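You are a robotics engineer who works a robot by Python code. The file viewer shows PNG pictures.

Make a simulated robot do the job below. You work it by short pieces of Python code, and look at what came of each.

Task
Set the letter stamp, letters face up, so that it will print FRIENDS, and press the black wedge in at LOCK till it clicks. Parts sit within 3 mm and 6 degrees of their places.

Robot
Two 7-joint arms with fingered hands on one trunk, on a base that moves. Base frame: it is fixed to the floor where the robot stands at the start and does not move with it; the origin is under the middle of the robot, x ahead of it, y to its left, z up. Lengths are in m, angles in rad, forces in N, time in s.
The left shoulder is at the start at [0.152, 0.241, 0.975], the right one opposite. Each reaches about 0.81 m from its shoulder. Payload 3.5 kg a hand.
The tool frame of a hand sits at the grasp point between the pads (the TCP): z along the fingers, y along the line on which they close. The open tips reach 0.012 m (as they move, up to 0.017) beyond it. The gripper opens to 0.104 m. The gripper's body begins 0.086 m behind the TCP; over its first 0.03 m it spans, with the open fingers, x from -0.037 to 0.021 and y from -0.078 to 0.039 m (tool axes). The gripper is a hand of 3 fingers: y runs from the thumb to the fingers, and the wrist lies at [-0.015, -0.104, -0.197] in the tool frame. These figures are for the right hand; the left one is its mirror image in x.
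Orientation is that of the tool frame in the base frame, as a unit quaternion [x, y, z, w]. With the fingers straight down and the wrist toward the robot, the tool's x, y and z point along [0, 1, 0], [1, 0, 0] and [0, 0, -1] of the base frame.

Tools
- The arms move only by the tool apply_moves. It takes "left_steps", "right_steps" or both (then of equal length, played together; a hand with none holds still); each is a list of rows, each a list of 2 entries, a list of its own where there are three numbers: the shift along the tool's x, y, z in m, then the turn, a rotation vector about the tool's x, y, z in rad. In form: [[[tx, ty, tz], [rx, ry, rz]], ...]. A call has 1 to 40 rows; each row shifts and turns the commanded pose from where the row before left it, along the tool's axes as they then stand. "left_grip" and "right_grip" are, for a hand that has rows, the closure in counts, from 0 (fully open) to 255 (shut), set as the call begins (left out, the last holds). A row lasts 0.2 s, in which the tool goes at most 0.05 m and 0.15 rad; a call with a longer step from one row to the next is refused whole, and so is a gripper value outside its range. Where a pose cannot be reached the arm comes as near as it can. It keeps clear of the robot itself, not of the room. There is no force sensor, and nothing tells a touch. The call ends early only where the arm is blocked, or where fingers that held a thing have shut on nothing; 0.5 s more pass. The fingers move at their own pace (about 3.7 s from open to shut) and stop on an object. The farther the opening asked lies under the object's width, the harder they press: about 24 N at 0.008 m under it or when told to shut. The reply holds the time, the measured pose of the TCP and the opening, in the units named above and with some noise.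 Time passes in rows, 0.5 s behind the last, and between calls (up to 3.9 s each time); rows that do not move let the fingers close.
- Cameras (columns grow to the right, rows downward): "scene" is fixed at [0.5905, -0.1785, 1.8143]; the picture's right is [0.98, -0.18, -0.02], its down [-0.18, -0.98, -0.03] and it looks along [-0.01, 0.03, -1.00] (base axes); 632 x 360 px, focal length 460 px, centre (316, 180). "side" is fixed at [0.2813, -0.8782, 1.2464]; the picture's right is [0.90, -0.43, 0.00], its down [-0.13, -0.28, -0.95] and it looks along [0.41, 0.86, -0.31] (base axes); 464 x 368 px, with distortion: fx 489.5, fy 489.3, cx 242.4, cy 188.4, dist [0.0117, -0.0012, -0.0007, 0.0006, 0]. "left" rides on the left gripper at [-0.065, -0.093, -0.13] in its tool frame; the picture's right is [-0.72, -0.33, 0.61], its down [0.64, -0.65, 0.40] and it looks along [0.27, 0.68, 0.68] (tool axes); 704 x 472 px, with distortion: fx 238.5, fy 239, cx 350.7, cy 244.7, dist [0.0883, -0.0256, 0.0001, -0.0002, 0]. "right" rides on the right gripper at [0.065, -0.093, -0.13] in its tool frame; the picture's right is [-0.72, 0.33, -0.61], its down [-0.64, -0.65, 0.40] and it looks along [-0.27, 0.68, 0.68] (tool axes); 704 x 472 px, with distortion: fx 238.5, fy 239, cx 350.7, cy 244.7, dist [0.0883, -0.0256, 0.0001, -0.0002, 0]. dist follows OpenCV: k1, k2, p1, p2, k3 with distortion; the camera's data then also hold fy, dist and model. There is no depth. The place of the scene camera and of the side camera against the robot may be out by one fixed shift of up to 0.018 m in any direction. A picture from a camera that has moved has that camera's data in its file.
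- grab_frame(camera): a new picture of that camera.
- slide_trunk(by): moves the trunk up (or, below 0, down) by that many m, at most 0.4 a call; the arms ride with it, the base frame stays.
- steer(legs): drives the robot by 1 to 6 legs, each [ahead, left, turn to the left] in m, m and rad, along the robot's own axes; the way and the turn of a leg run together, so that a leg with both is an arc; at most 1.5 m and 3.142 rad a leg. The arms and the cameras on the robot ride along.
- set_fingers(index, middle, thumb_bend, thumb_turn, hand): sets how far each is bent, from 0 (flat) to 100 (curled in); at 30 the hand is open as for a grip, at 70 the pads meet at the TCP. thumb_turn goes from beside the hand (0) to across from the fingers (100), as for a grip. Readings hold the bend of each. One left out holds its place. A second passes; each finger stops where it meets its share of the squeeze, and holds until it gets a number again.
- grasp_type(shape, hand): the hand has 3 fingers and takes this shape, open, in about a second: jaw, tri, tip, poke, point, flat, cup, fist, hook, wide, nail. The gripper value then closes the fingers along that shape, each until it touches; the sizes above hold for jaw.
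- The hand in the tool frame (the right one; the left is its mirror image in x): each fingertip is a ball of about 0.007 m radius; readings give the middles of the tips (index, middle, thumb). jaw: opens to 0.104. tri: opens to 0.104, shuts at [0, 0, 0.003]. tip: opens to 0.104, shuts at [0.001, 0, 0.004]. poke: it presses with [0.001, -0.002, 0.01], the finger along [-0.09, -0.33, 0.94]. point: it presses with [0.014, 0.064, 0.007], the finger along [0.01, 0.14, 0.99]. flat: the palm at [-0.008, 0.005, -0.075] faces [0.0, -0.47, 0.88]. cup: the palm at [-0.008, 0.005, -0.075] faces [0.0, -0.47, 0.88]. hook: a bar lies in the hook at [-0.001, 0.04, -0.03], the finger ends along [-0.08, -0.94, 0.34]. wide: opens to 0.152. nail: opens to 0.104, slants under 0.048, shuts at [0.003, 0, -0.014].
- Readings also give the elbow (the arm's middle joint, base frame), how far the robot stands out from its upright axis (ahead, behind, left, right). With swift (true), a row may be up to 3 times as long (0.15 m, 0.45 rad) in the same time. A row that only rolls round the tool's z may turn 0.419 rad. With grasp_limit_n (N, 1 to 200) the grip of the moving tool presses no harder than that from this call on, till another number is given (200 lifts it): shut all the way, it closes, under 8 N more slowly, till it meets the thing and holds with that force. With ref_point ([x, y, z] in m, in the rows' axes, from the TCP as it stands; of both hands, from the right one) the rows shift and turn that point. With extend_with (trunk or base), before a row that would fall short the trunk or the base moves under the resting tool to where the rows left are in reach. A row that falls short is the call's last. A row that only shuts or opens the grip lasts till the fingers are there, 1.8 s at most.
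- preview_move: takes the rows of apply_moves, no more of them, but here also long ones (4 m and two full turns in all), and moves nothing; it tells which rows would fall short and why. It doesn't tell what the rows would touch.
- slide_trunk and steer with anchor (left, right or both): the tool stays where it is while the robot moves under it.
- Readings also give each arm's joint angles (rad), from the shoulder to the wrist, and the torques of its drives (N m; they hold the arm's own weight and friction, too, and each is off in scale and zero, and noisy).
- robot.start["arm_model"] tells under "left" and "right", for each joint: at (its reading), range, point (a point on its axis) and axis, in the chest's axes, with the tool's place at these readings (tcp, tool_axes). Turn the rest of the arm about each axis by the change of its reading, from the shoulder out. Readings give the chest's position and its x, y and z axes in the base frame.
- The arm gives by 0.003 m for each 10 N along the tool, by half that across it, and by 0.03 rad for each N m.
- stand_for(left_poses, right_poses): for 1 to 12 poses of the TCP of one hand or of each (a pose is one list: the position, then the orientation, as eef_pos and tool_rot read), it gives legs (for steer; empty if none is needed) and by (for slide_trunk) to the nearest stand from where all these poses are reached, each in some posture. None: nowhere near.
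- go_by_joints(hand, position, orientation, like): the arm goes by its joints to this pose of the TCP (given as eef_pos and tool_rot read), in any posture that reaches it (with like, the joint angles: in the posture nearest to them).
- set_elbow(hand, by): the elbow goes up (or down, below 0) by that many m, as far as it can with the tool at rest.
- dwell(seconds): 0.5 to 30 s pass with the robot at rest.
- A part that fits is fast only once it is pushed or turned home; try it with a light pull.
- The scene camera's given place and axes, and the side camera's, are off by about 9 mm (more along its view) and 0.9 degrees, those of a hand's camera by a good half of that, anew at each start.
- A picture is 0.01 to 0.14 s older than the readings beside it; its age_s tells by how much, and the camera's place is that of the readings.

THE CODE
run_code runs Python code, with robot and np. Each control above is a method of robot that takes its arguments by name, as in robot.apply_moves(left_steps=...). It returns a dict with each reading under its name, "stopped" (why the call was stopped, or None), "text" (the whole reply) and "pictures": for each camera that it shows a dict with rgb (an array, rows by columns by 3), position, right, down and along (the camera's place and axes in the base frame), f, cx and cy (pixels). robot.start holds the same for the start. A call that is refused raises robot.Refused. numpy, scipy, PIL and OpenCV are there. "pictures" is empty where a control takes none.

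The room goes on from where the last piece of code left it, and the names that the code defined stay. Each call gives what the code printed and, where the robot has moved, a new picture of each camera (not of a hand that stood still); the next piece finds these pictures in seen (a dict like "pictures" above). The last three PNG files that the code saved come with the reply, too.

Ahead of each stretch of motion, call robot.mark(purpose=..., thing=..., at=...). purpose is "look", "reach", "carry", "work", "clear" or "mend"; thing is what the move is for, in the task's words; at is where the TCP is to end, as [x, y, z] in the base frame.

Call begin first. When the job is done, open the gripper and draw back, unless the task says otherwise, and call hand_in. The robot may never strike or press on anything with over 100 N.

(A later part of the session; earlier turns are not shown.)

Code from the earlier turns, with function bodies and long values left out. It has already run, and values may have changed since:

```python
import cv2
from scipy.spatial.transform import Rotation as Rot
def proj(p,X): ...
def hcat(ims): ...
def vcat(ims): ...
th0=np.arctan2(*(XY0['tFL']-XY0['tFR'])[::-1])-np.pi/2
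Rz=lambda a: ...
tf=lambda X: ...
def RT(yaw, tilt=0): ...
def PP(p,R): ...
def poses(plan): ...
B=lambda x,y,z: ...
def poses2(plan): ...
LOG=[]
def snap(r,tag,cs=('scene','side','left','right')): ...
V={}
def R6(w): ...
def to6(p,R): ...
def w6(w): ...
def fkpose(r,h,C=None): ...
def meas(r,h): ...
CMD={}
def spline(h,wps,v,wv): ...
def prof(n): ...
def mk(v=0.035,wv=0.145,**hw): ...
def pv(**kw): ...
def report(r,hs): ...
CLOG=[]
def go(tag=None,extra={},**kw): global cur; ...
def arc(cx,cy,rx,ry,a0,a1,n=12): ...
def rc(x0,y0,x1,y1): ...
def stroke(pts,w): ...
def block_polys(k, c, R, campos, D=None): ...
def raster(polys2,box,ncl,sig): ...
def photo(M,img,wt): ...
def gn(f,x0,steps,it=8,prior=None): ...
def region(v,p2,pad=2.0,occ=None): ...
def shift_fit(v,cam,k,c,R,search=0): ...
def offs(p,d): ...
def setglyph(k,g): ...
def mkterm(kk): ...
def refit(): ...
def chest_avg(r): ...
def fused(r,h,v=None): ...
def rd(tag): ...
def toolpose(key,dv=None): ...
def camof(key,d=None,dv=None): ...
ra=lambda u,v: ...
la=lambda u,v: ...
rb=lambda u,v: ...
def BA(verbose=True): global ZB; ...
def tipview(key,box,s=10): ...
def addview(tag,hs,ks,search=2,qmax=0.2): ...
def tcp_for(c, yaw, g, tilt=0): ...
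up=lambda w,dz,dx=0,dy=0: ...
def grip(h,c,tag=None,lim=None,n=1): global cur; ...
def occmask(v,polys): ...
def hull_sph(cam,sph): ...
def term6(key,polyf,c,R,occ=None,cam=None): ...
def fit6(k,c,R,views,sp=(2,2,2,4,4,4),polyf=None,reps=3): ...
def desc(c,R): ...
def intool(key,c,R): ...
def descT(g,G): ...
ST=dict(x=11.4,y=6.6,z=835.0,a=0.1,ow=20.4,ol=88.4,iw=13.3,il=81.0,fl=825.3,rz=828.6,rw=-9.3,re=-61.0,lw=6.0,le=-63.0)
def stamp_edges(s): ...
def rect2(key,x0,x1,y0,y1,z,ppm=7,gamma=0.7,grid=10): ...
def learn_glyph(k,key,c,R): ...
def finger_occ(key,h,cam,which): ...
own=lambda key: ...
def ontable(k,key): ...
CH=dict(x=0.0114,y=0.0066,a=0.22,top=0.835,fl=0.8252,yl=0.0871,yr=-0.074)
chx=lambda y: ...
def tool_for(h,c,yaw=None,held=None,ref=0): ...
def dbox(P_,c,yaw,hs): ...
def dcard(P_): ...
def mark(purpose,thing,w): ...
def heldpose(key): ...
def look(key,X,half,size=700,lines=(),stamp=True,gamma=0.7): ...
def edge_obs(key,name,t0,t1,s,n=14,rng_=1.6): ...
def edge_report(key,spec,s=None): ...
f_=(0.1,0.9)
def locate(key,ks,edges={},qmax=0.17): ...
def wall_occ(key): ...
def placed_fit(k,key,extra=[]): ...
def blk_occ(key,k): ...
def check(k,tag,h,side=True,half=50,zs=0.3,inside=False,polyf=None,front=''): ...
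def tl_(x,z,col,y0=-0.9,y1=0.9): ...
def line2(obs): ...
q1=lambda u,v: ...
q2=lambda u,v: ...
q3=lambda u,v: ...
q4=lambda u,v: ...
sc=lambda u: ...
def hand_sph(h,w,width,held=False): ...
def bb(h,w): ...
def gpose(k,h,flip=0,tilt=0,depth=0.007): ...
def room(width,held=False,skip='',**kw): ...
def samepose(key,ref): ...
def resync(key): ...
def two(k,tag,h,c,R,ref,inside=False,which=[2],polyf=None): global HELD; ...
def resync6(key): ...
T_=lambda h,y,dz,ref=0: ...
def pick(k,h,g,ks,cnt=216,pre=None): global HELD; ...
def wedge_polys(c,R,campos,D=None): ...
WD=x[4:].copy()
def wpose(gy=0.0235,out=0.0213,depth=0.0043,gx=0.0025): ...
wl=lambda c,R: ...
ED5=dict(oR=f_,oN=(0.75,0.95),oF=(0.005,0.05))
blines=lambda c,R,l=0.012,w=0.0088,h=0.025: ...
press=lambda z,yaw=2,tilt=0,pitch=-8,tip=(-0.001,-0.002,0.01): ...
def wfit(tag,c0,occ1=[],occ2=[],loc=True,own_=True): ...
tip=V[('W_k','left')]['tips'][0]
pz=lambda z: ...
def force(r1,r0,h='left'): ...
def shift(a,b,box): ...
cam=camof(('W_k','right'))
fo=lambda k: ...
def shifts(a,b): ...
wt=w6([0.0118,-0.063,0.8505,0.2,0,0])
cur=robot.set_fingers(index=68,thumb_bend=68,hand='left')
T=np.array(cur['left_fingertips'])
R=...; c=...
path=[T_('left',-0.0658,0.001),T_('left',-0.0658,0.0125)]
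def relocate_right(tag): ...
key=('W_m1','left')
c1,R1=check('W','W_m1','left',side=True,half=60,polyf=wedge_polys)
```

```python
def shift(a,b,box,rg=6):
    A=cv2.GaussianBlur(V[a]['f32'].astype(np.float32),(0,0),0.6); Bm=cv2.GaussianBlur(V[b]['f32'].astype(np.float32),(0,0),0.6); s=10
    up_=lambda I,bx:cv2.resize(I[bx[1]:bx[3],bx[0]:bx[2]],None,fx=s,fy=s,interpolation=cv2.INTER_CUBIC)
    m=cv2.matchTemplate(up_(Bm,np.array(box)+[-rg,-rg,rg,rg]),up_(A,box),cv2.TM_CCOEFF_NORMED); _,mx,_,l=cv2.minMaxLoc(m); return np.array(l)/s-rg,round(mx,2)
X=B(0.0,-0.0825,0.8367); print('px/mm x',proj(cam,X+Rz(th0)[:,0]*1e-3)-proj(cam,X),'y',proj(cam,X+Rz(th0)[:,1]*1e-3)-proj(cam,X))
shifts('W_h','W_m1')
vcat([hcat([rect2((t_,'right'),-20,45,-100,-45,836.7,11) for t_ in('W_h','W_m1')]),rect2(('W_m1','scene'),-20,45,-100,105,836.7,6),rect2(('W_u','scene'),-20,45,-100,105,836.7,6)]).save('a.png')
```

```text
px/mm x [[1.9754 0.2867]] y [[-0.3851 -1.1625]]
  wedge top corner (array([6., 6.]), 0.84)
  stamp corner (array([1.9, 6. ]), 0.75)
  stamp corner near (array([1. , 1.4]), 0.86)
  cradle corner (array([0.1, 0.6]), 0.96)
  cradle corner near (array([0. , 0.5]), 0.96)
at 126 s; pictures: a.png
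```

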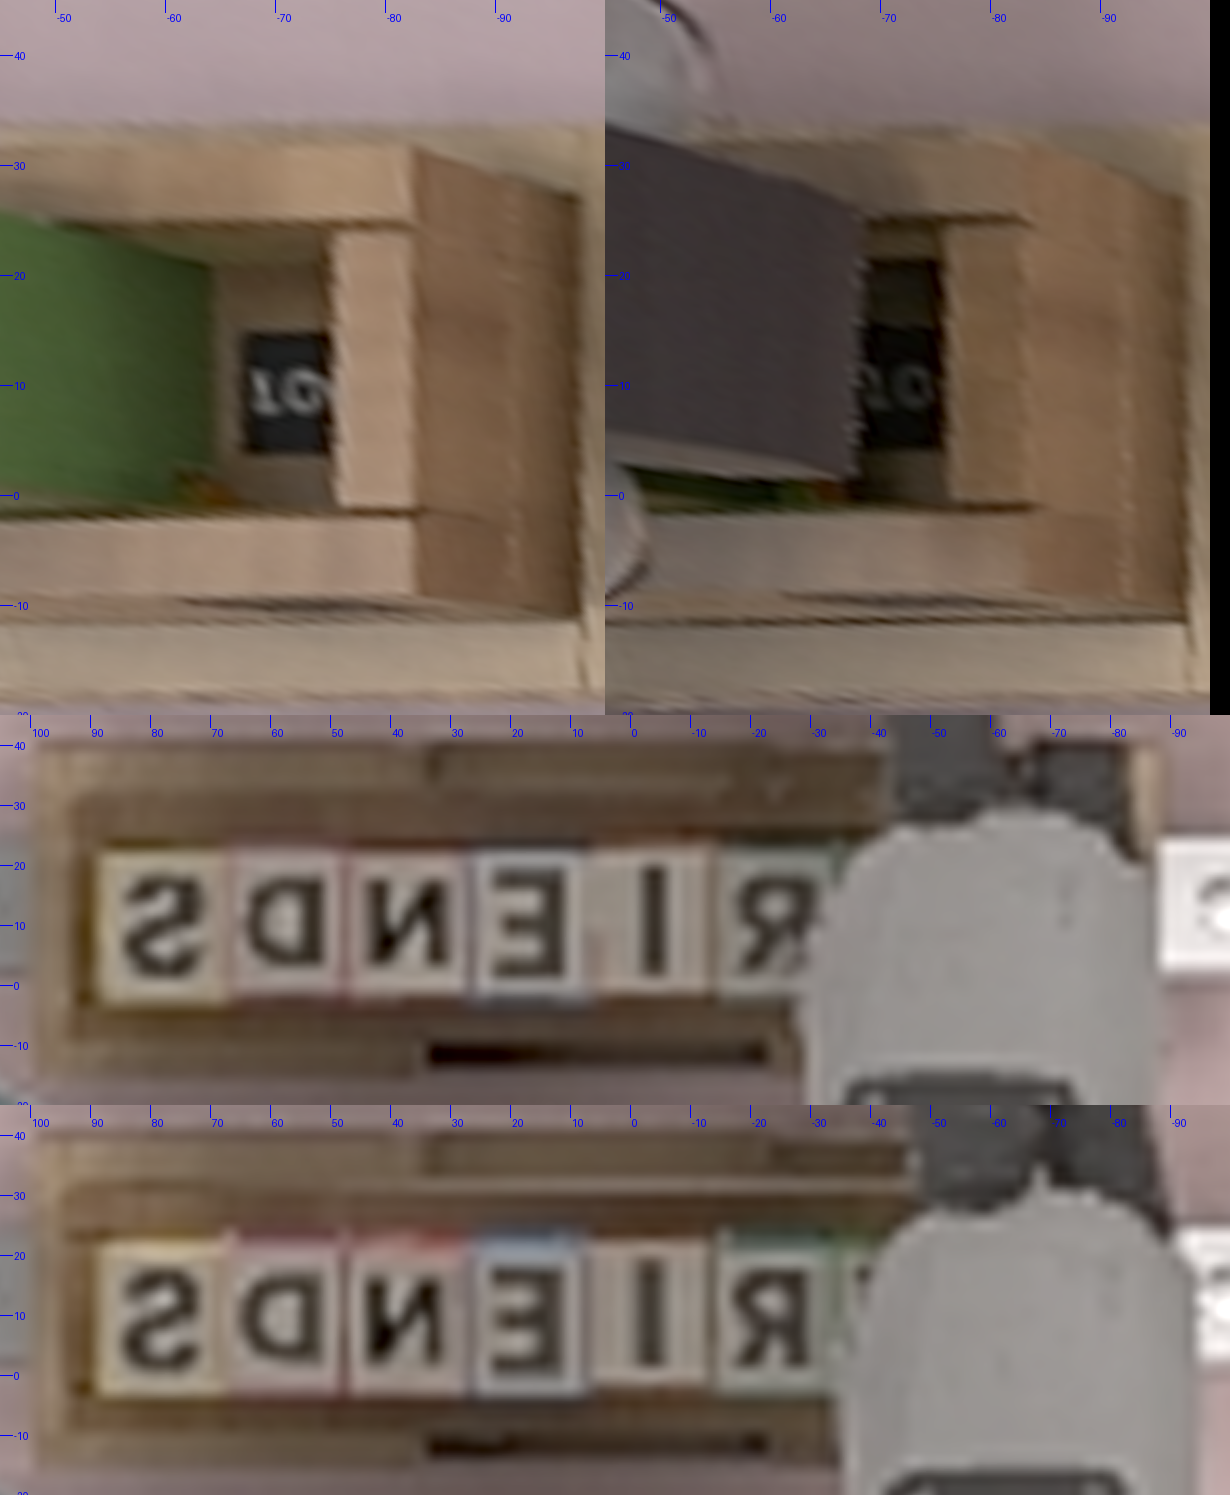

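```python
print([ (c[0],c[1]['left'].round(4).tolist()) for c in CLOG[-22:]])
k1=('W_m1','left');k2=('W_m1','right')
hcat([look(k2,B(0.011,-0.065,0.845),70,700),look(k1,B(0.011,-0.065,0.845),80,700)]).save('a.png')
hcat([look(('W_m1','side'),B(0.011,-0.045,0.845),50,700),look(('W_m1','scene'),B(0.011,0.0,0.845),70,700)]).save('b.png')
```

```text
[('F_g', [0.11, 0.17, 0.925, -55.0, -0.0, 0.0]), ('F_o', [0.11, 0.17, 0.925, -55.0, -0.0, 0.0]), ('F_p', [0.11, 0.17, 0.925, -55.0, -0.0, 0.0]), ('F_r', [0.11, 0.17, 0.925, -55.0, -0.0, 0.0]), ('W_h', [0.2741, -0.1037, 0.8484, -81.8806, 7.0, -7.0]), ('W_d', [0.2751, -0.1036, 0.8214, -81.8806, 7.0, -7.0]), ('W_g', [0.2745, -0.1062, 0.8214, -81.8806, 7.0, -7.0]), ('W_o', [0.0109, -0.0711, 0.8638, 4.301, 5.369, -7.5251]), ('W_p', [0.012, -0.067, 0.8506, 4.077, 6.5995, -5.6433]), ('W_r', [0.0125, -0.0671, 0.8514, 4.2099, 6.437, -5.7924]), ('W_u', [0.0118, -0.0644, 0.8782, 2.0, 0.0, -8.0]), ('W_k', [0.0118, -0.0644, 0.8782, 2.0, 0.0, -8.0]), ('W_x', [0.0046, -0.0633, 0.8535, 2.0, 0.0, -8.0]), ('W_y', [0.0046, -0.0633, 0.8495, 2.0, 0.0, -8.0]), ('W_l', [0.0112, -0.0635, 0.875, 0.2, 0.0, -0.0]), ('W_f', [0.0112, -0.0635, 0.875, 0.2, 0.0, -0.0]), ('W_f2', [0.0112, -0.0635, 0.875, 0.2, 0.0, -0.0]), ('W_f3', [0.0112, -0.0635, 0.875, 0.2, 0.0, -0.0]), ('W_t0', [0.0118, -0.063, 0.8505, 0.2, 0.0, 0.0]), ('W_t1', [0.0118, -0.063, 0.8505, 0.2, 0.0, 0.0]), ('W_t2', [0.0118, -0.063, 0.854, 0.2, 0.0, 0.0]), ('W_m1', [0.0058, -0.0626, 0.8664, 1.0111, -2.1143, -5.6783])]
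at 126 s; pictures: a.png, b.png
```

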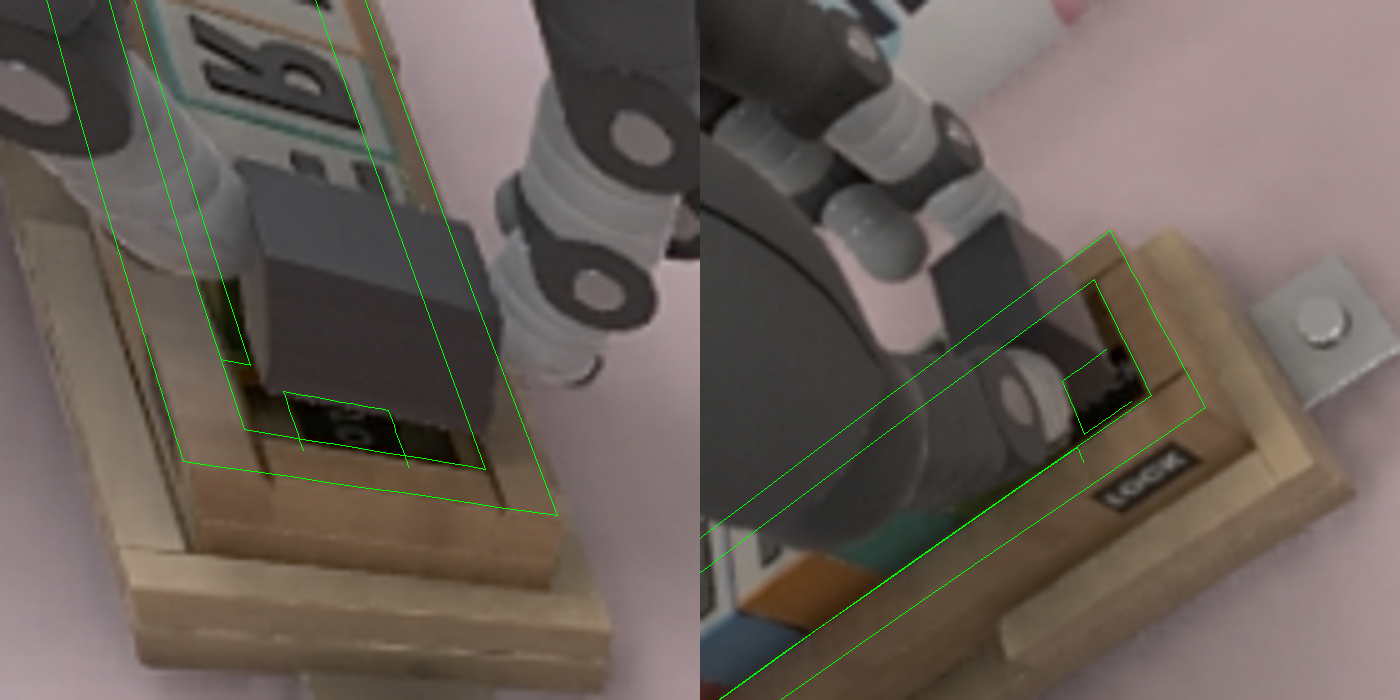

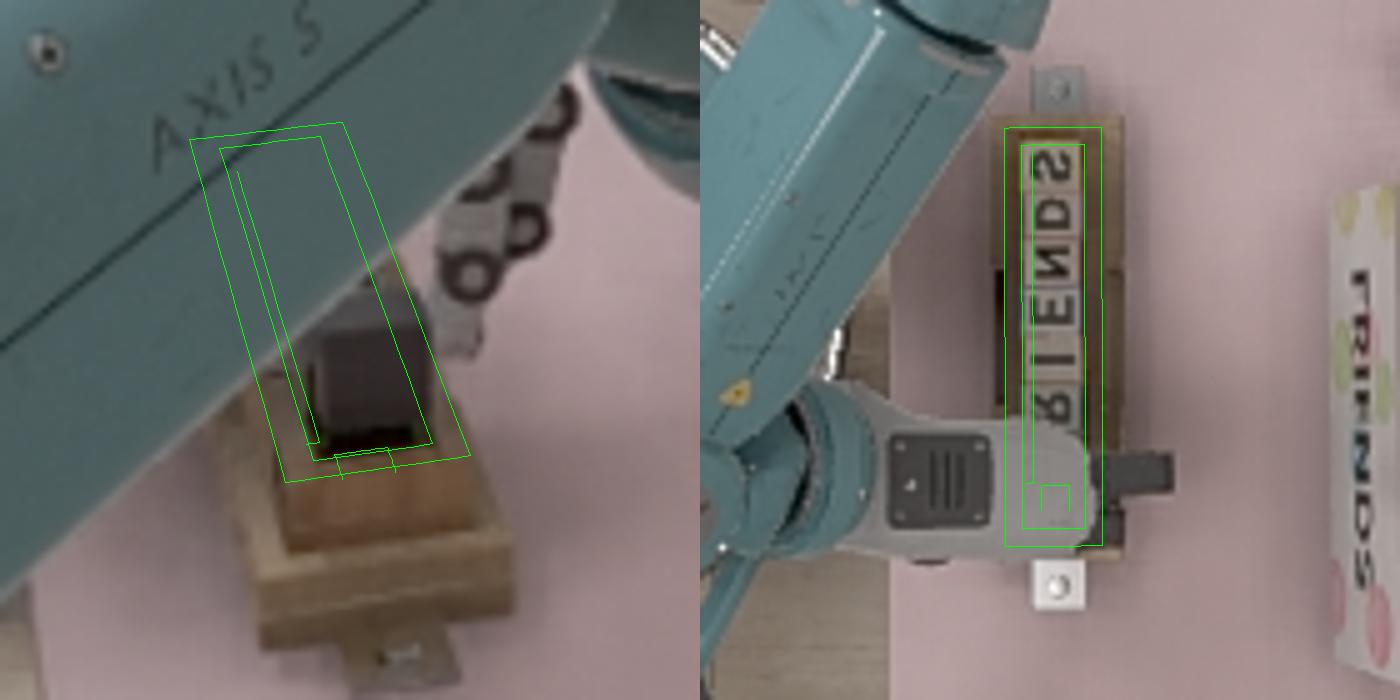

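```python
print(ST,CH,WD)
for n,(a,b) in stamp_edges(ST).items(): print(n,(tf(a)*1e3).round(1),(tf(b)*1e3).round(1))
w_full=tool_for('left',[0.0116,-0.0659,0.8545]); print(w_full, CMD['left'])
c,R=heldpose(('W_m1','left')); print(desc(c,R))
print(to6(*toolpose(('W_m1','left'))))
```

```text
{'x': np.float64(10.950000000000001), 'y': np.float64(5.75), 'z': np.float64(836.68), 'a': 0.22, 'ow': 20.5, 'ol': 88.25, 'iw': 13.3, 'il': 81.0, 'fl': np.float64(826.68), 'rz': np.float64(829.78), 'rw': -9.2, 're': -62, 'lw': 6.0, 'le': -63.0} {'x': np.float64(0.01095), 'y': np.float64(0.005750000000000001), 'a': 0.22, 'top': np.float64(0.83668), 'fl': np.float64(0.82668), 'yl': np.float64(0.08595), 'yr': np.float64(-0.07445)} [23.4744 17.1368 24.9921  7.4959  2.7053  3.1242]
oN [ -9.2 -82.6 836.7] [ -9.9  93.9 836.7]
oF [ 31.8 -82.4 836.7] [ 31.1  94.1 836.7]
oL [ -9.9  93.9 836.7] [ 31.1  94.1 836.7]
oR [ -9.2 -82.6 836.7] [ 31.8 -82.4 836.7]
iN [ -2.  -75.3 836.7] [ -2.7  86.7 836.7]
iF [ 24.6 -75.2 836.7] [ 23.9  86.8 836.7]
iL [ -2.7  86.7 836.7] [ 23.9  86.8 836.7]
iR [ -2.  -75.3 836.7] [ 24.6 -75.2 836.7]
rib [  2.  -56.3 829.8] [  1.4  85.7 829.8]
ribe [  2.  -56.3 829.8] [ -1.1 -56.3 829.8]
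lL [  5.2 -57.3 826.7] [ 17.2 -57.2 826.7]
lN [  5.2 -57.3 826.7] [  5.2 -68.3 826.7]
lF [ 17.2 -57.2 826.7] [ 17.2 -68.2 826.7]
[ 0.0042 -0.0628  0.8539  2.2382  0.5062 -7.1324] [ 0.0058 -0.0626  0.8664  1.0111 -2.1143 -5.6783]
[ 13.2 -66.  866.6  -1.2   1.1  -3. ]
[ 0.0059 -0.0627  0.8661  0.8888 -2.4351 -5.8967]
at 126 s; pictures: none, as the robot has not moved
```

```python
for t in ['W_g','W_o','W_p','W_r','W_u','W_k','W_x','W_y','W_l','W_f','W_f2','W_f3','W_t0','W_t1','W_t2','W_m1']:
    r=rd(t); cm=[c[1]['left'] for c in CLOG if c[0]==t][-1]
    print(t,r['clock'],r['left_shape'],r['left_bend'],r['left_fingertips'],r['left_width'],'err',((meas(r,'left')-cm)*[1e3,1e3,1e3,1,1,1]).round(1),'F',force(r,rd('W_u')).round(1))
print(tip)
```

```text
W_g 102.0 jaw [63.0, 62.0, 62.0, 100.0] [[-0.0056, 0.0154, 0.0034], [0.0108, 0.0169, 0.0043], [-0.0001, -0.0176, 0.0023]] 0.02 err [ 2.4  3.2 -1.   0.3  0.1 -0. ] F [-1.2 -4.4  3.8]
W_o 106.0 jaw [63.0, 62.0, 62.0, 100.0] [[-0.0061, 0.0148, 0.0056], [0.0108, 0.0169, 0.0043], [-0.0001, -0.0176, 0.0023]] 0.018 err [-1.  -1.3 -0.2  0.2  0.2  0. ] F [0.1 0.7 0.3]
W_p 107.4 jaw [64.0, 62.0, 62.0, 100.0] [[-0.006, 0.0155, 0.0042], [0.0108, 0.0169, 0.0043], [-0.0001, -0.0176, 0.0023]] 0.0199 err [ 1.1  0.4  0.3  0.2 -0.2 -0.1] F [ 0.3  0.2 -0.9]
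W_r 108.8 jaw [55.0, 55.0, 56.0, 100.0] [[-0.006, 0.0276, 0.0042], [0.0103, 0.0263, 0.0043], [-0.0002, -0.0262, 0.0027]] 0.037 err [ 0.4  0.5 -0.7  0.  -0.   0. ] F [0.  0.6 0.1]
W_u 110.0 jaw [55.0, 55.0, 56.0, 100.0] [[-0.006, 0.0276, 0.0042], [0.0114, 0.0273, 0.0037], [-0.0002, -0.0262, 0.0027]] 0.0372 err [-0.4  0.3  0.9 -0.4 -0.1  0.2] F [0. 0. 0.]
W_k 111.6 poke [68.0, 90.0, 100.0, 94.0] [[-0.0026, 0.006, 0.0041], [0.0089, -0.0035, -0.0424], [-0.0115, 0.0016, -0.039]] 0.0001 err [-0.6  0.2  0.7 -0.3  0.   0.3] F [-0.   0.5 -0. ]
W_x 113.4 poke [71.0, 93.0, 100.0, 100.0] [[-0.0017, 0.0003, 0.0028], [0.0085, -0.0025, -0.0469], [-0.0062, -0.0029, -0.0403]] 0.0001 err [ 0.5 -0.5  8.9  0.  -0.5 -0.5] F [ -0.1  -2.7 -18.8]
W_y 114.5 poke [71.0, 93.0, 100.0, 100.0] [[-0.0019, -0.001, 0.0032], [0.0085, -0.0025, -0.0469], [-0.0062, -0.0029, -0.0403]] 0.0001 err [-0.4  0.2 11.5 -0.1 -0.7 -0.9] F [ -0.5  -5.9 -28.2]
W_l 116.1 poke [71.0, 93.0, 100.0, 100.0] [[-0.0019, -0.0003, 0.0026], [0.0085, -0.0025, -0.0469], [-0.0062, -0.0029, -0.0403]] 0.0001 err [-0.5  0.3 -0.3 -0.3  0.   0. ] F [-0.1 -0.2 -0.5]
W_f 117.4 fingers [61.0, 85.0, 100.0, 100.0] [[-0.0049, 0.0118, 0.0064], [0.01, 0.0009, -0.0338], [-0.0063, -0.0009, -0.0268]] 0.0209 err [-0.5  0.3 -0.6 -0.3  0.   0. ] F [-0.3 -0.1 -0.1]
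W_f2 118.4 fingers [57.0, 76.0, 52.0, 100.0] [[-0.006, 0.0208, 0.0068], [0.0099, 0.0106, -0.0214], [-0.0057, -0.0071, -0.0122]] 0.0187 err [-0.4  0.4 -0.6 -0.3  0.   0. ] F [-0.4 -0.   0.3]
W_f3 120.6 fingers [55.0, 66.0, 55.0, 100.0] [[-0.0064, 0.0255, 0.0041], [0.0113, 0.0199, -0.0055], [-0.0001, -0.0272, 0.0034]] 0.0393 err [-0.4  0.3 -0.7 -0.3  0.   0. ] F [-0.5 -0.   0.2]
W_t0 122.2 fingers [55.0, 57.0, 54.0, 100.0] [[-0.0064, 0.0255, 0.0041], [0.0111, 0.0275, 0.0016], [0.0008, -0.0283, 0.0033]] 0.0393 err [-0.4  0.2  0.9 -0.3  0.   0. ] F [-0.8  0.2  0.9]
W_t1 123.5 fingers [58.0, 52.0, 66.0, 100.0] [[-0.0079, 0.0208, 0.006], [0.0105, 0.0301, 0.0036], [0.0017, -0.0141, 0.0031]] 0.0207 err [-2.6  0.6  0.4 -0.3  0.   0. ] F [ 1.1 -0.1 -0.2]
W_t2 124.7 fingers [57.0, 52.0, 67.0, 100.0] [[-0.0078, 0.0224, 0.0064], [0.0105, 0.0301, 0.0036], [0.0002, -0.0126, 0.0026]] 0.0207 err [-1.9 -0.3  0.1 -0.2  0.1  0.1] F [ 1.8 -0.8  1.7]
W_m1 126.4 fingers [56.0, 52.0, 67.0, 100.0] [[-0.0077, 0.0227, 0.0066], [0.0105, 0.0301, 0.0036], [0.0, -0.0122, 0.003]] 0.0205 err [ 1.1 -1.2  0.1 -0.2 -0.3 -0.2] F [-0.2  0.5  0.5]
[-0.0026  0.006   0.0041]
at 126 s; pictures: none, as the robot has not moved
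```

```python
ST['x']+=0.4; ST['y']-=0.5; CH['x']+=0.0004; CH['y']-=0.0005
w_in=tool_for('left',[0.0115,-0.0658,0.8542])
w_o2=up(w_in,0.0093)
mark('mend','black wedge',w_in)
go('W_o2',left=[w_o2],v=0.008,wv=0.04)
locate(('W_o2','left'),'',ED5)
c,R=check('W','W_o2','left',polyf=wedge_polys)
c,R=two('W','W_o2','left',c,R,('W_h','right'),False,which=[0],polyf=wedge_polys)
```

```text
t 127.3 stopped None chest [0.2255, -0.0673, 0.9801]
  left cmd [ 0.0041 -0.0627  0.8629  2.2382  0.5062 -7.1324] err [ 0.2  0.6 -0.1  0.2 -0.3 -0.2] fk [ 1.6 -0.3 -0.3  0.1 -0.2 -0.1] w 0.0205
    q [2.473, -0.091, -1.616, 2.061, 1.414, -1.768, 2.278] elbow [0.02 0.18 1.12] wall 0.253 tau [10.1, 2.87, 3.21, -1.98, -0.41, -0.48, -0.01]
    tips [[-0.0077, 0.0227, 0.0066], [0.0105, 0.0301, 0.0036], [0.0, -0.0122, 0.003]] [56.0, 52.0, 67.0, 100.0]

dv [-0.4 -0.3 -0.3] [-0.1  0.   0.2]
as held [ 12.3 -66.  863.    0.4  -0.1  -0.3] seen [ 11.2 -66.5 864.   -0.3  -0.9  -0.9] foot [ 11.6 -66.9 839. ] chx 11.6 in hand [-3.8  6.3 -0.9 -2.7  6.3 -1.4]
two views [ 11.9 -66.2 863.6  -0.2   0.7  -1. ] foot [ 11.6 -66.6 838.6]
at 127 s; pictures: scene, left, side, a.png, b.png
```

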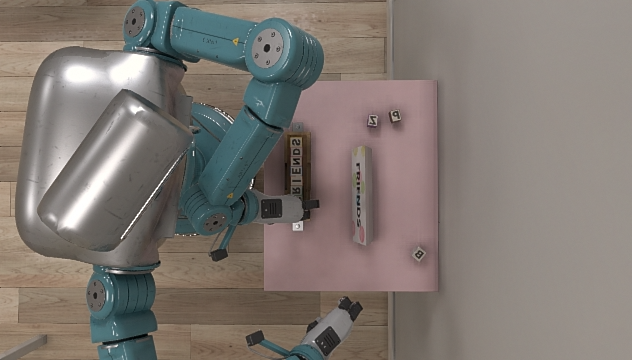

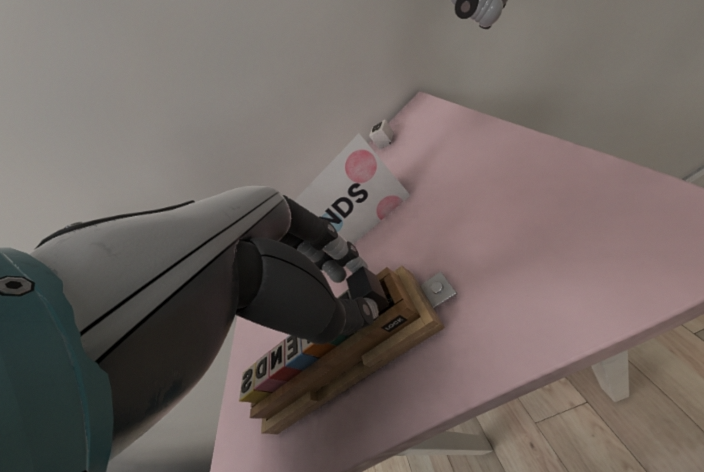

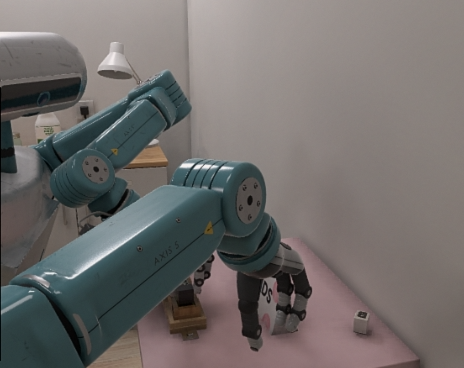

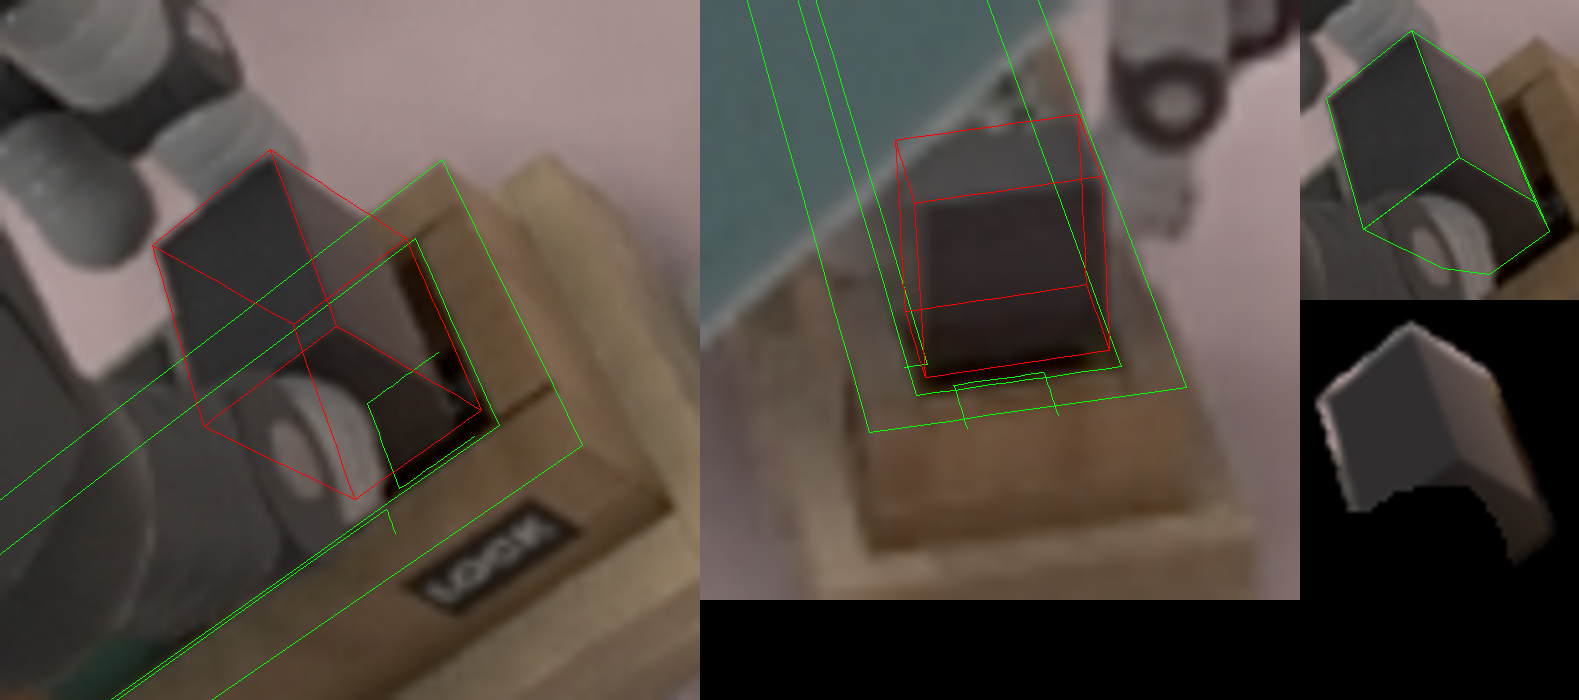

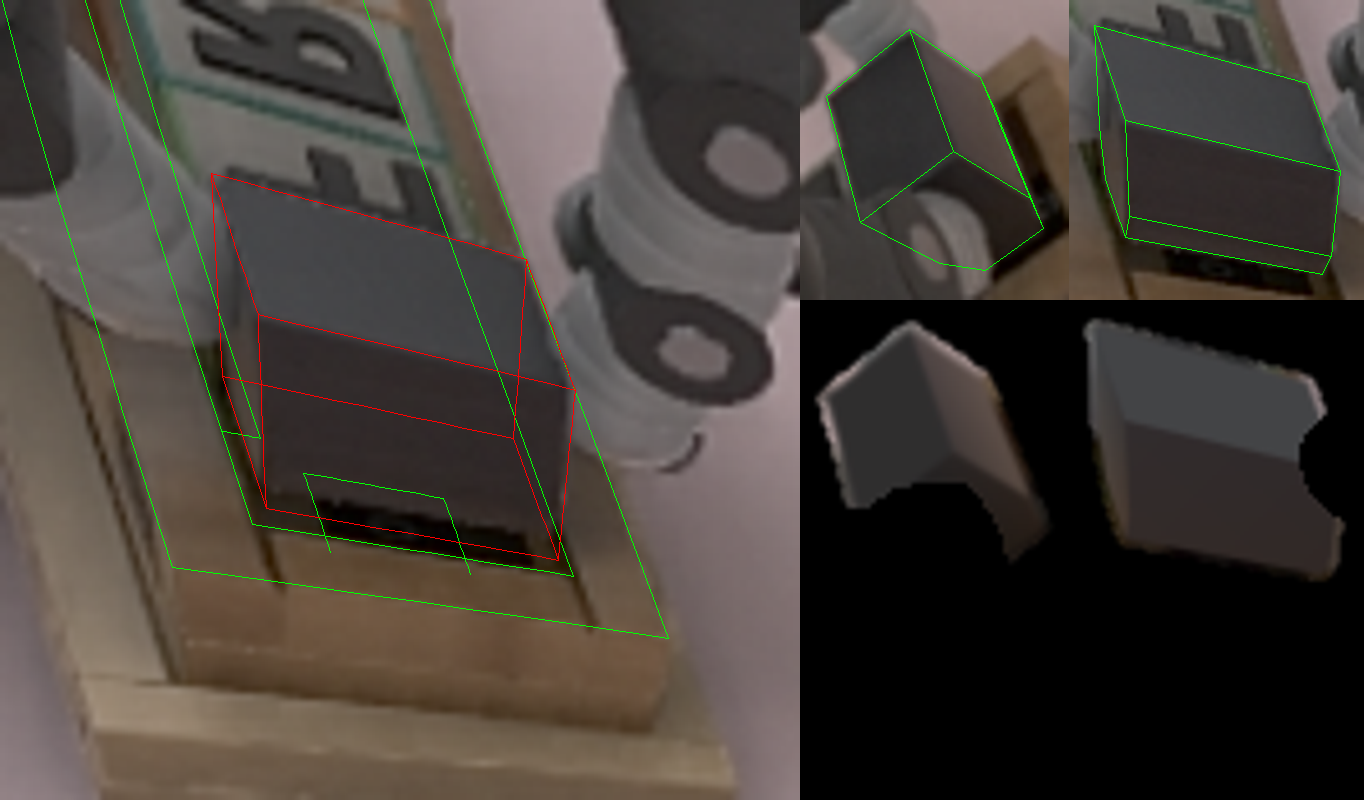

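```python
w_in=up(CMD['left'],-0.0102,dx=-0.0001,dy=0.0006)
go('W_p2',left=[w_in],v=0.008,wv=0.04)
print(force(rd('W_p2'),rd('W_o2')).round(1))
c,R=wfit('W_p2',(0.0117,-0.0657,0.8535),occ1=[2],occ2=[0])
```

```text
t 128.3 stopped None chest [0.2255, -0.0673, 0.9801]
  left cmd [ 0.004  -0.0621  0.8527  2.2382  0.5062 -7.1324] err [ 1.4  0.2  0.9  0.2 -0.3 -0.2] fk [ 1.8  0.1 -0.2  0.2 -0.3 -0. ] w 0.0205
    q [2.456, -0.096, -1.637, 2.073, 1.395, -1.761, 2.299] elbow [0.02 0.18 1.12] wall 0.250 tau [9.44, 2.7, 2.94, -1.52, -0.52, -0.36, 0.0]
    tips [[-0.0082, 0.0233, 0.0058], [0.0105, 0.0301, 0.0036], [0.0, -0.0122, 0.003]] [56.0, 52.0, 67.0, 100.0]
[ 0.6 -0.6 -1.3]

dv [-0.4 -0.3 -0.3] [-0.1 -0.   0.3]
W_p2 wedge [ 11.2 -66.1 854.9   1.    0.8  -0.1]
at 128 s; pictures: scene, left, side, a.png
```

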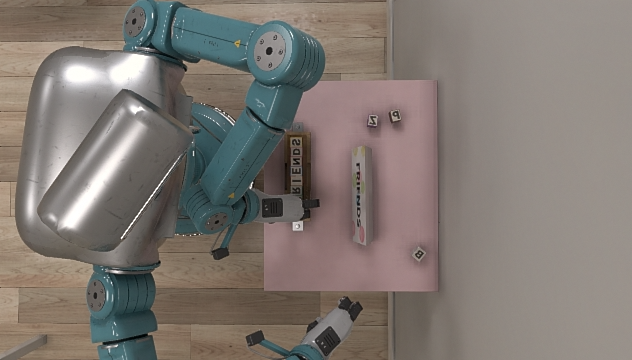

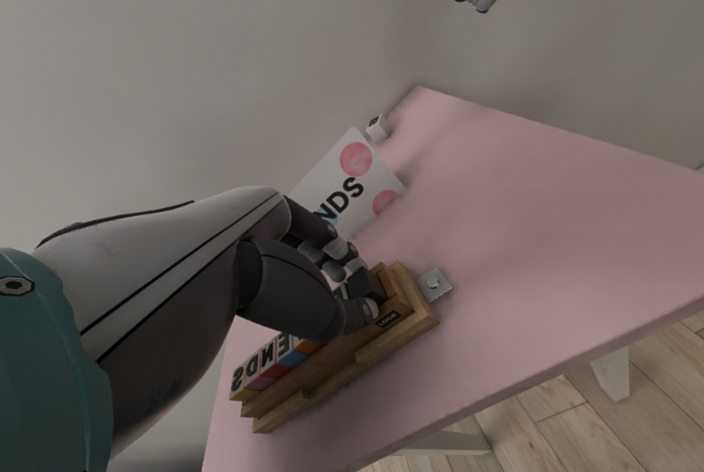

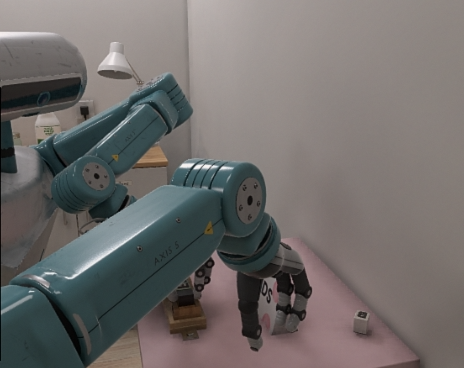

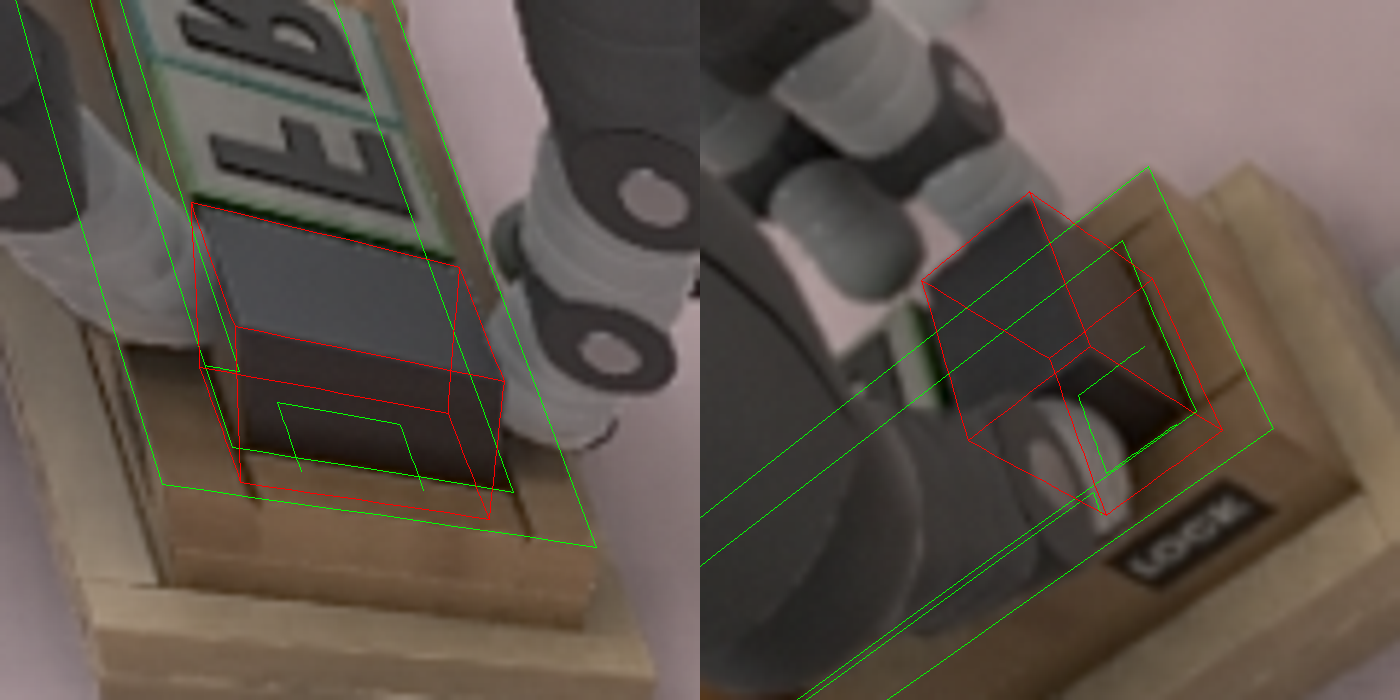

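```python
def fingers(tag,**kw):
    global cur
    cur=robot.set_fingers(hand='left',**kw); LOG.append(cur); CLOG.append((tag,{a:CMD[a].copy() for a in CMD},cur)); report(cur,['left']); snap(cur,tag)
tip=np.array([-0.0018,0.0003,0.003])
pz2=lambda z:press(z+0.007,yaw=2,tilt=0,pitch=-8,tip=tip)+[0.0004,-0.0006,0,0,0,0]
print(pz2(0.864))
mark('reach','black wedge',pz2(0.864))
fingers('W_r2',index=51,thumb_bend=57)
c,R=wfit('W_r2',(0.0114,-0.066,0.8538),occ1=[2],occ2=[0])
```

```text
[ 0.0108 -0.0642  0.8739  2.      0.     -8.    ]
t 129.5 stopped None chest [0.2255, -0.0673, 0.9801]
  left cmd [ 0.004  -0.0621  0.8527  2.2382  0.5062 -7.1324] err [ 1.3  0.2  0.9  0.1 -0.3 -0. ] fk [ 1.8  0.1 -0.2  0.2 -0.3 -0. ] w 0.0448
    q [2.456, -0.096, -1.637, 2.073, 1.395, -1.761, 2.299] elbow [0.02 0.18 1.12] wall 0.250 tau [9.9, 3.37, 3.28, -1.77, -0.46, -0.39, -0.04]
    tips [[-0.006, 0.0329, 0.0051], [0.0105, 0.0301, 0.0036], [0.0001, -0.0259, 0.0037]] [49.0, 52.0, 56.0, 100.0]

dv [-0.5 -0.3 -0.4] [-0.1  0.   0.1]
W_r2 wedge [ 11.6 -66.2 853.1   2.4   0.5   1. ]
at 130 s; pictures: scene, left, side, a.png
```

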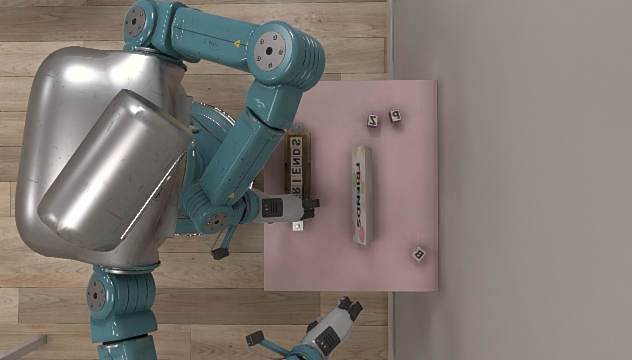

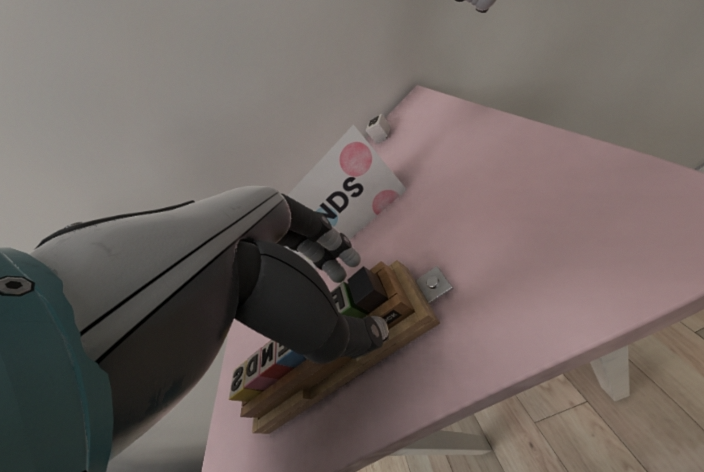

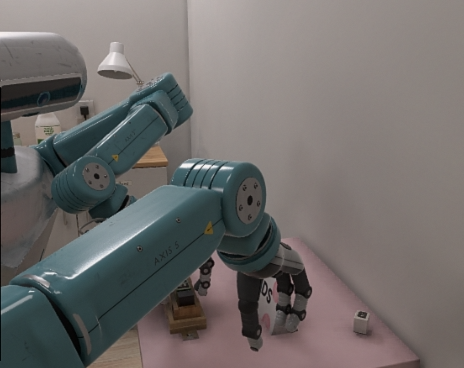

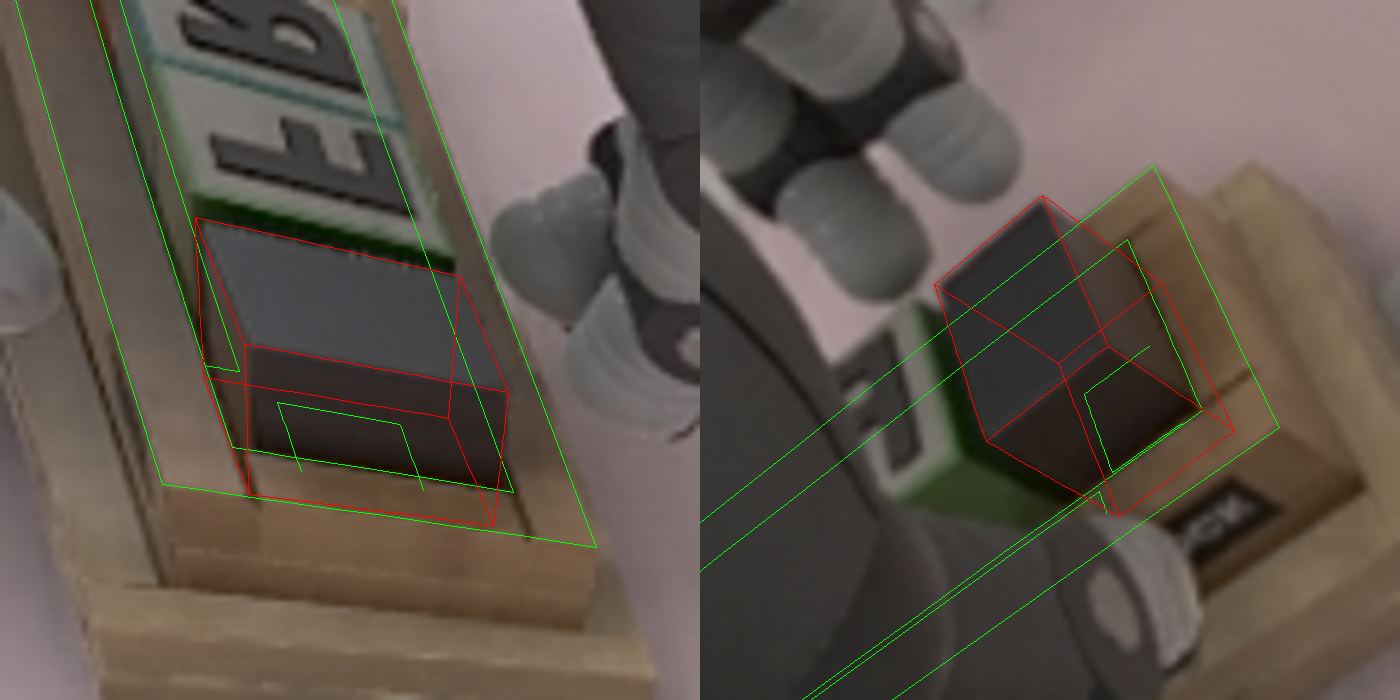

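```python
go('W_u2',left=[pz2(0.863)],v=0.014,wv=0.06)
fingers('W_k2',index=71)
c,R=wfit('W_k2',(0.0114,-0.066,0.8533),occ1=[2],occ2=[0])
c,R=wfit('W_u2',(0.0114,-0.066,0.8533),occ1=[2],occ2=[0])
p,Rt=toolpose(('W_k2','left')); print((tf(p+Rt@np.array(cur['left_fingertips'][0]))*1e3).round(1))
hcat([look(('W_k2','right'),B(0.011,-0.065,0.86),80,700),look(('W_k2','left'),B(0.011,-0.065,0.86),70,700)]).save('b.png')
```

```text
t 130.6 stopped None chest [0.2255, -0.0673, 0.9801]
  left cmd [ 0.0108 -0.0642  0.8729  2.      0.     -8.    ] err [ 1.3  0.3  1.2  0.2 -0.3  0.1] fk [ 2.  -0.1 -0.1  0.4 -0.2  0.1] w 0.043
    q [2.482, -0.075, -1.604, 2.047, 1.407, -1.772, 2.25] elbow [0.01 0.18 1.12] wall 0.253 tau [9.54, 3.4, 3.08, -1.89, -0.54, -0.3, -0.05]
    tips [[-0.006, 0.0321, 0.0036], [0.0105, 0.0301, 0.0036], [0.0001, -0.0259, 0.0037]] [51.0, 52.0, 54.0, 100.0]
t 131.9 stopped None chest [0.2255, -0.0673, 0.9801]
  left cmd [ 0.0108 -0.0642  0.8729  2.      0.     -8.    ] err [ 1.3  0.4  0.9  0.2 -0.3  0.1] fk [ 1.8 -0.  -0.6  0.4 -0.2  0.2] w 0.0344
    q [2.48, -0.075, -1.604, 2.047, 1.407, -1.772, 2.25] elbow [0.01 0.18 1.12] wall 0.252 tau [10.03, 3.2, 3.36, -1.94, -0.48, -0.36, -0.03]
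    tips [[-0.0061, 0.0234, 0.0056], [0.0105, 0.0301, 0.0036], [0.0001, -0.0259, 0.0037]] [56.0, 52.0, 56.0, 100.0]

dv [-0.4 -0.4 -0.2] [-0.3  0.   0.5]
W_k2 wedge [ 12.  -65.7 852.7   2.5   0.6   1. ]

dv [-0.5 -0.4 -0.4] [-0.1  0.   0.3]
W_u2 wedge [ 12.  -65.8 852.8   2.6   0.3   1.1]
[ 36.2 -69.3 870.2]
at 132 s; pictures: scene, left, side, a.png, b.png
```

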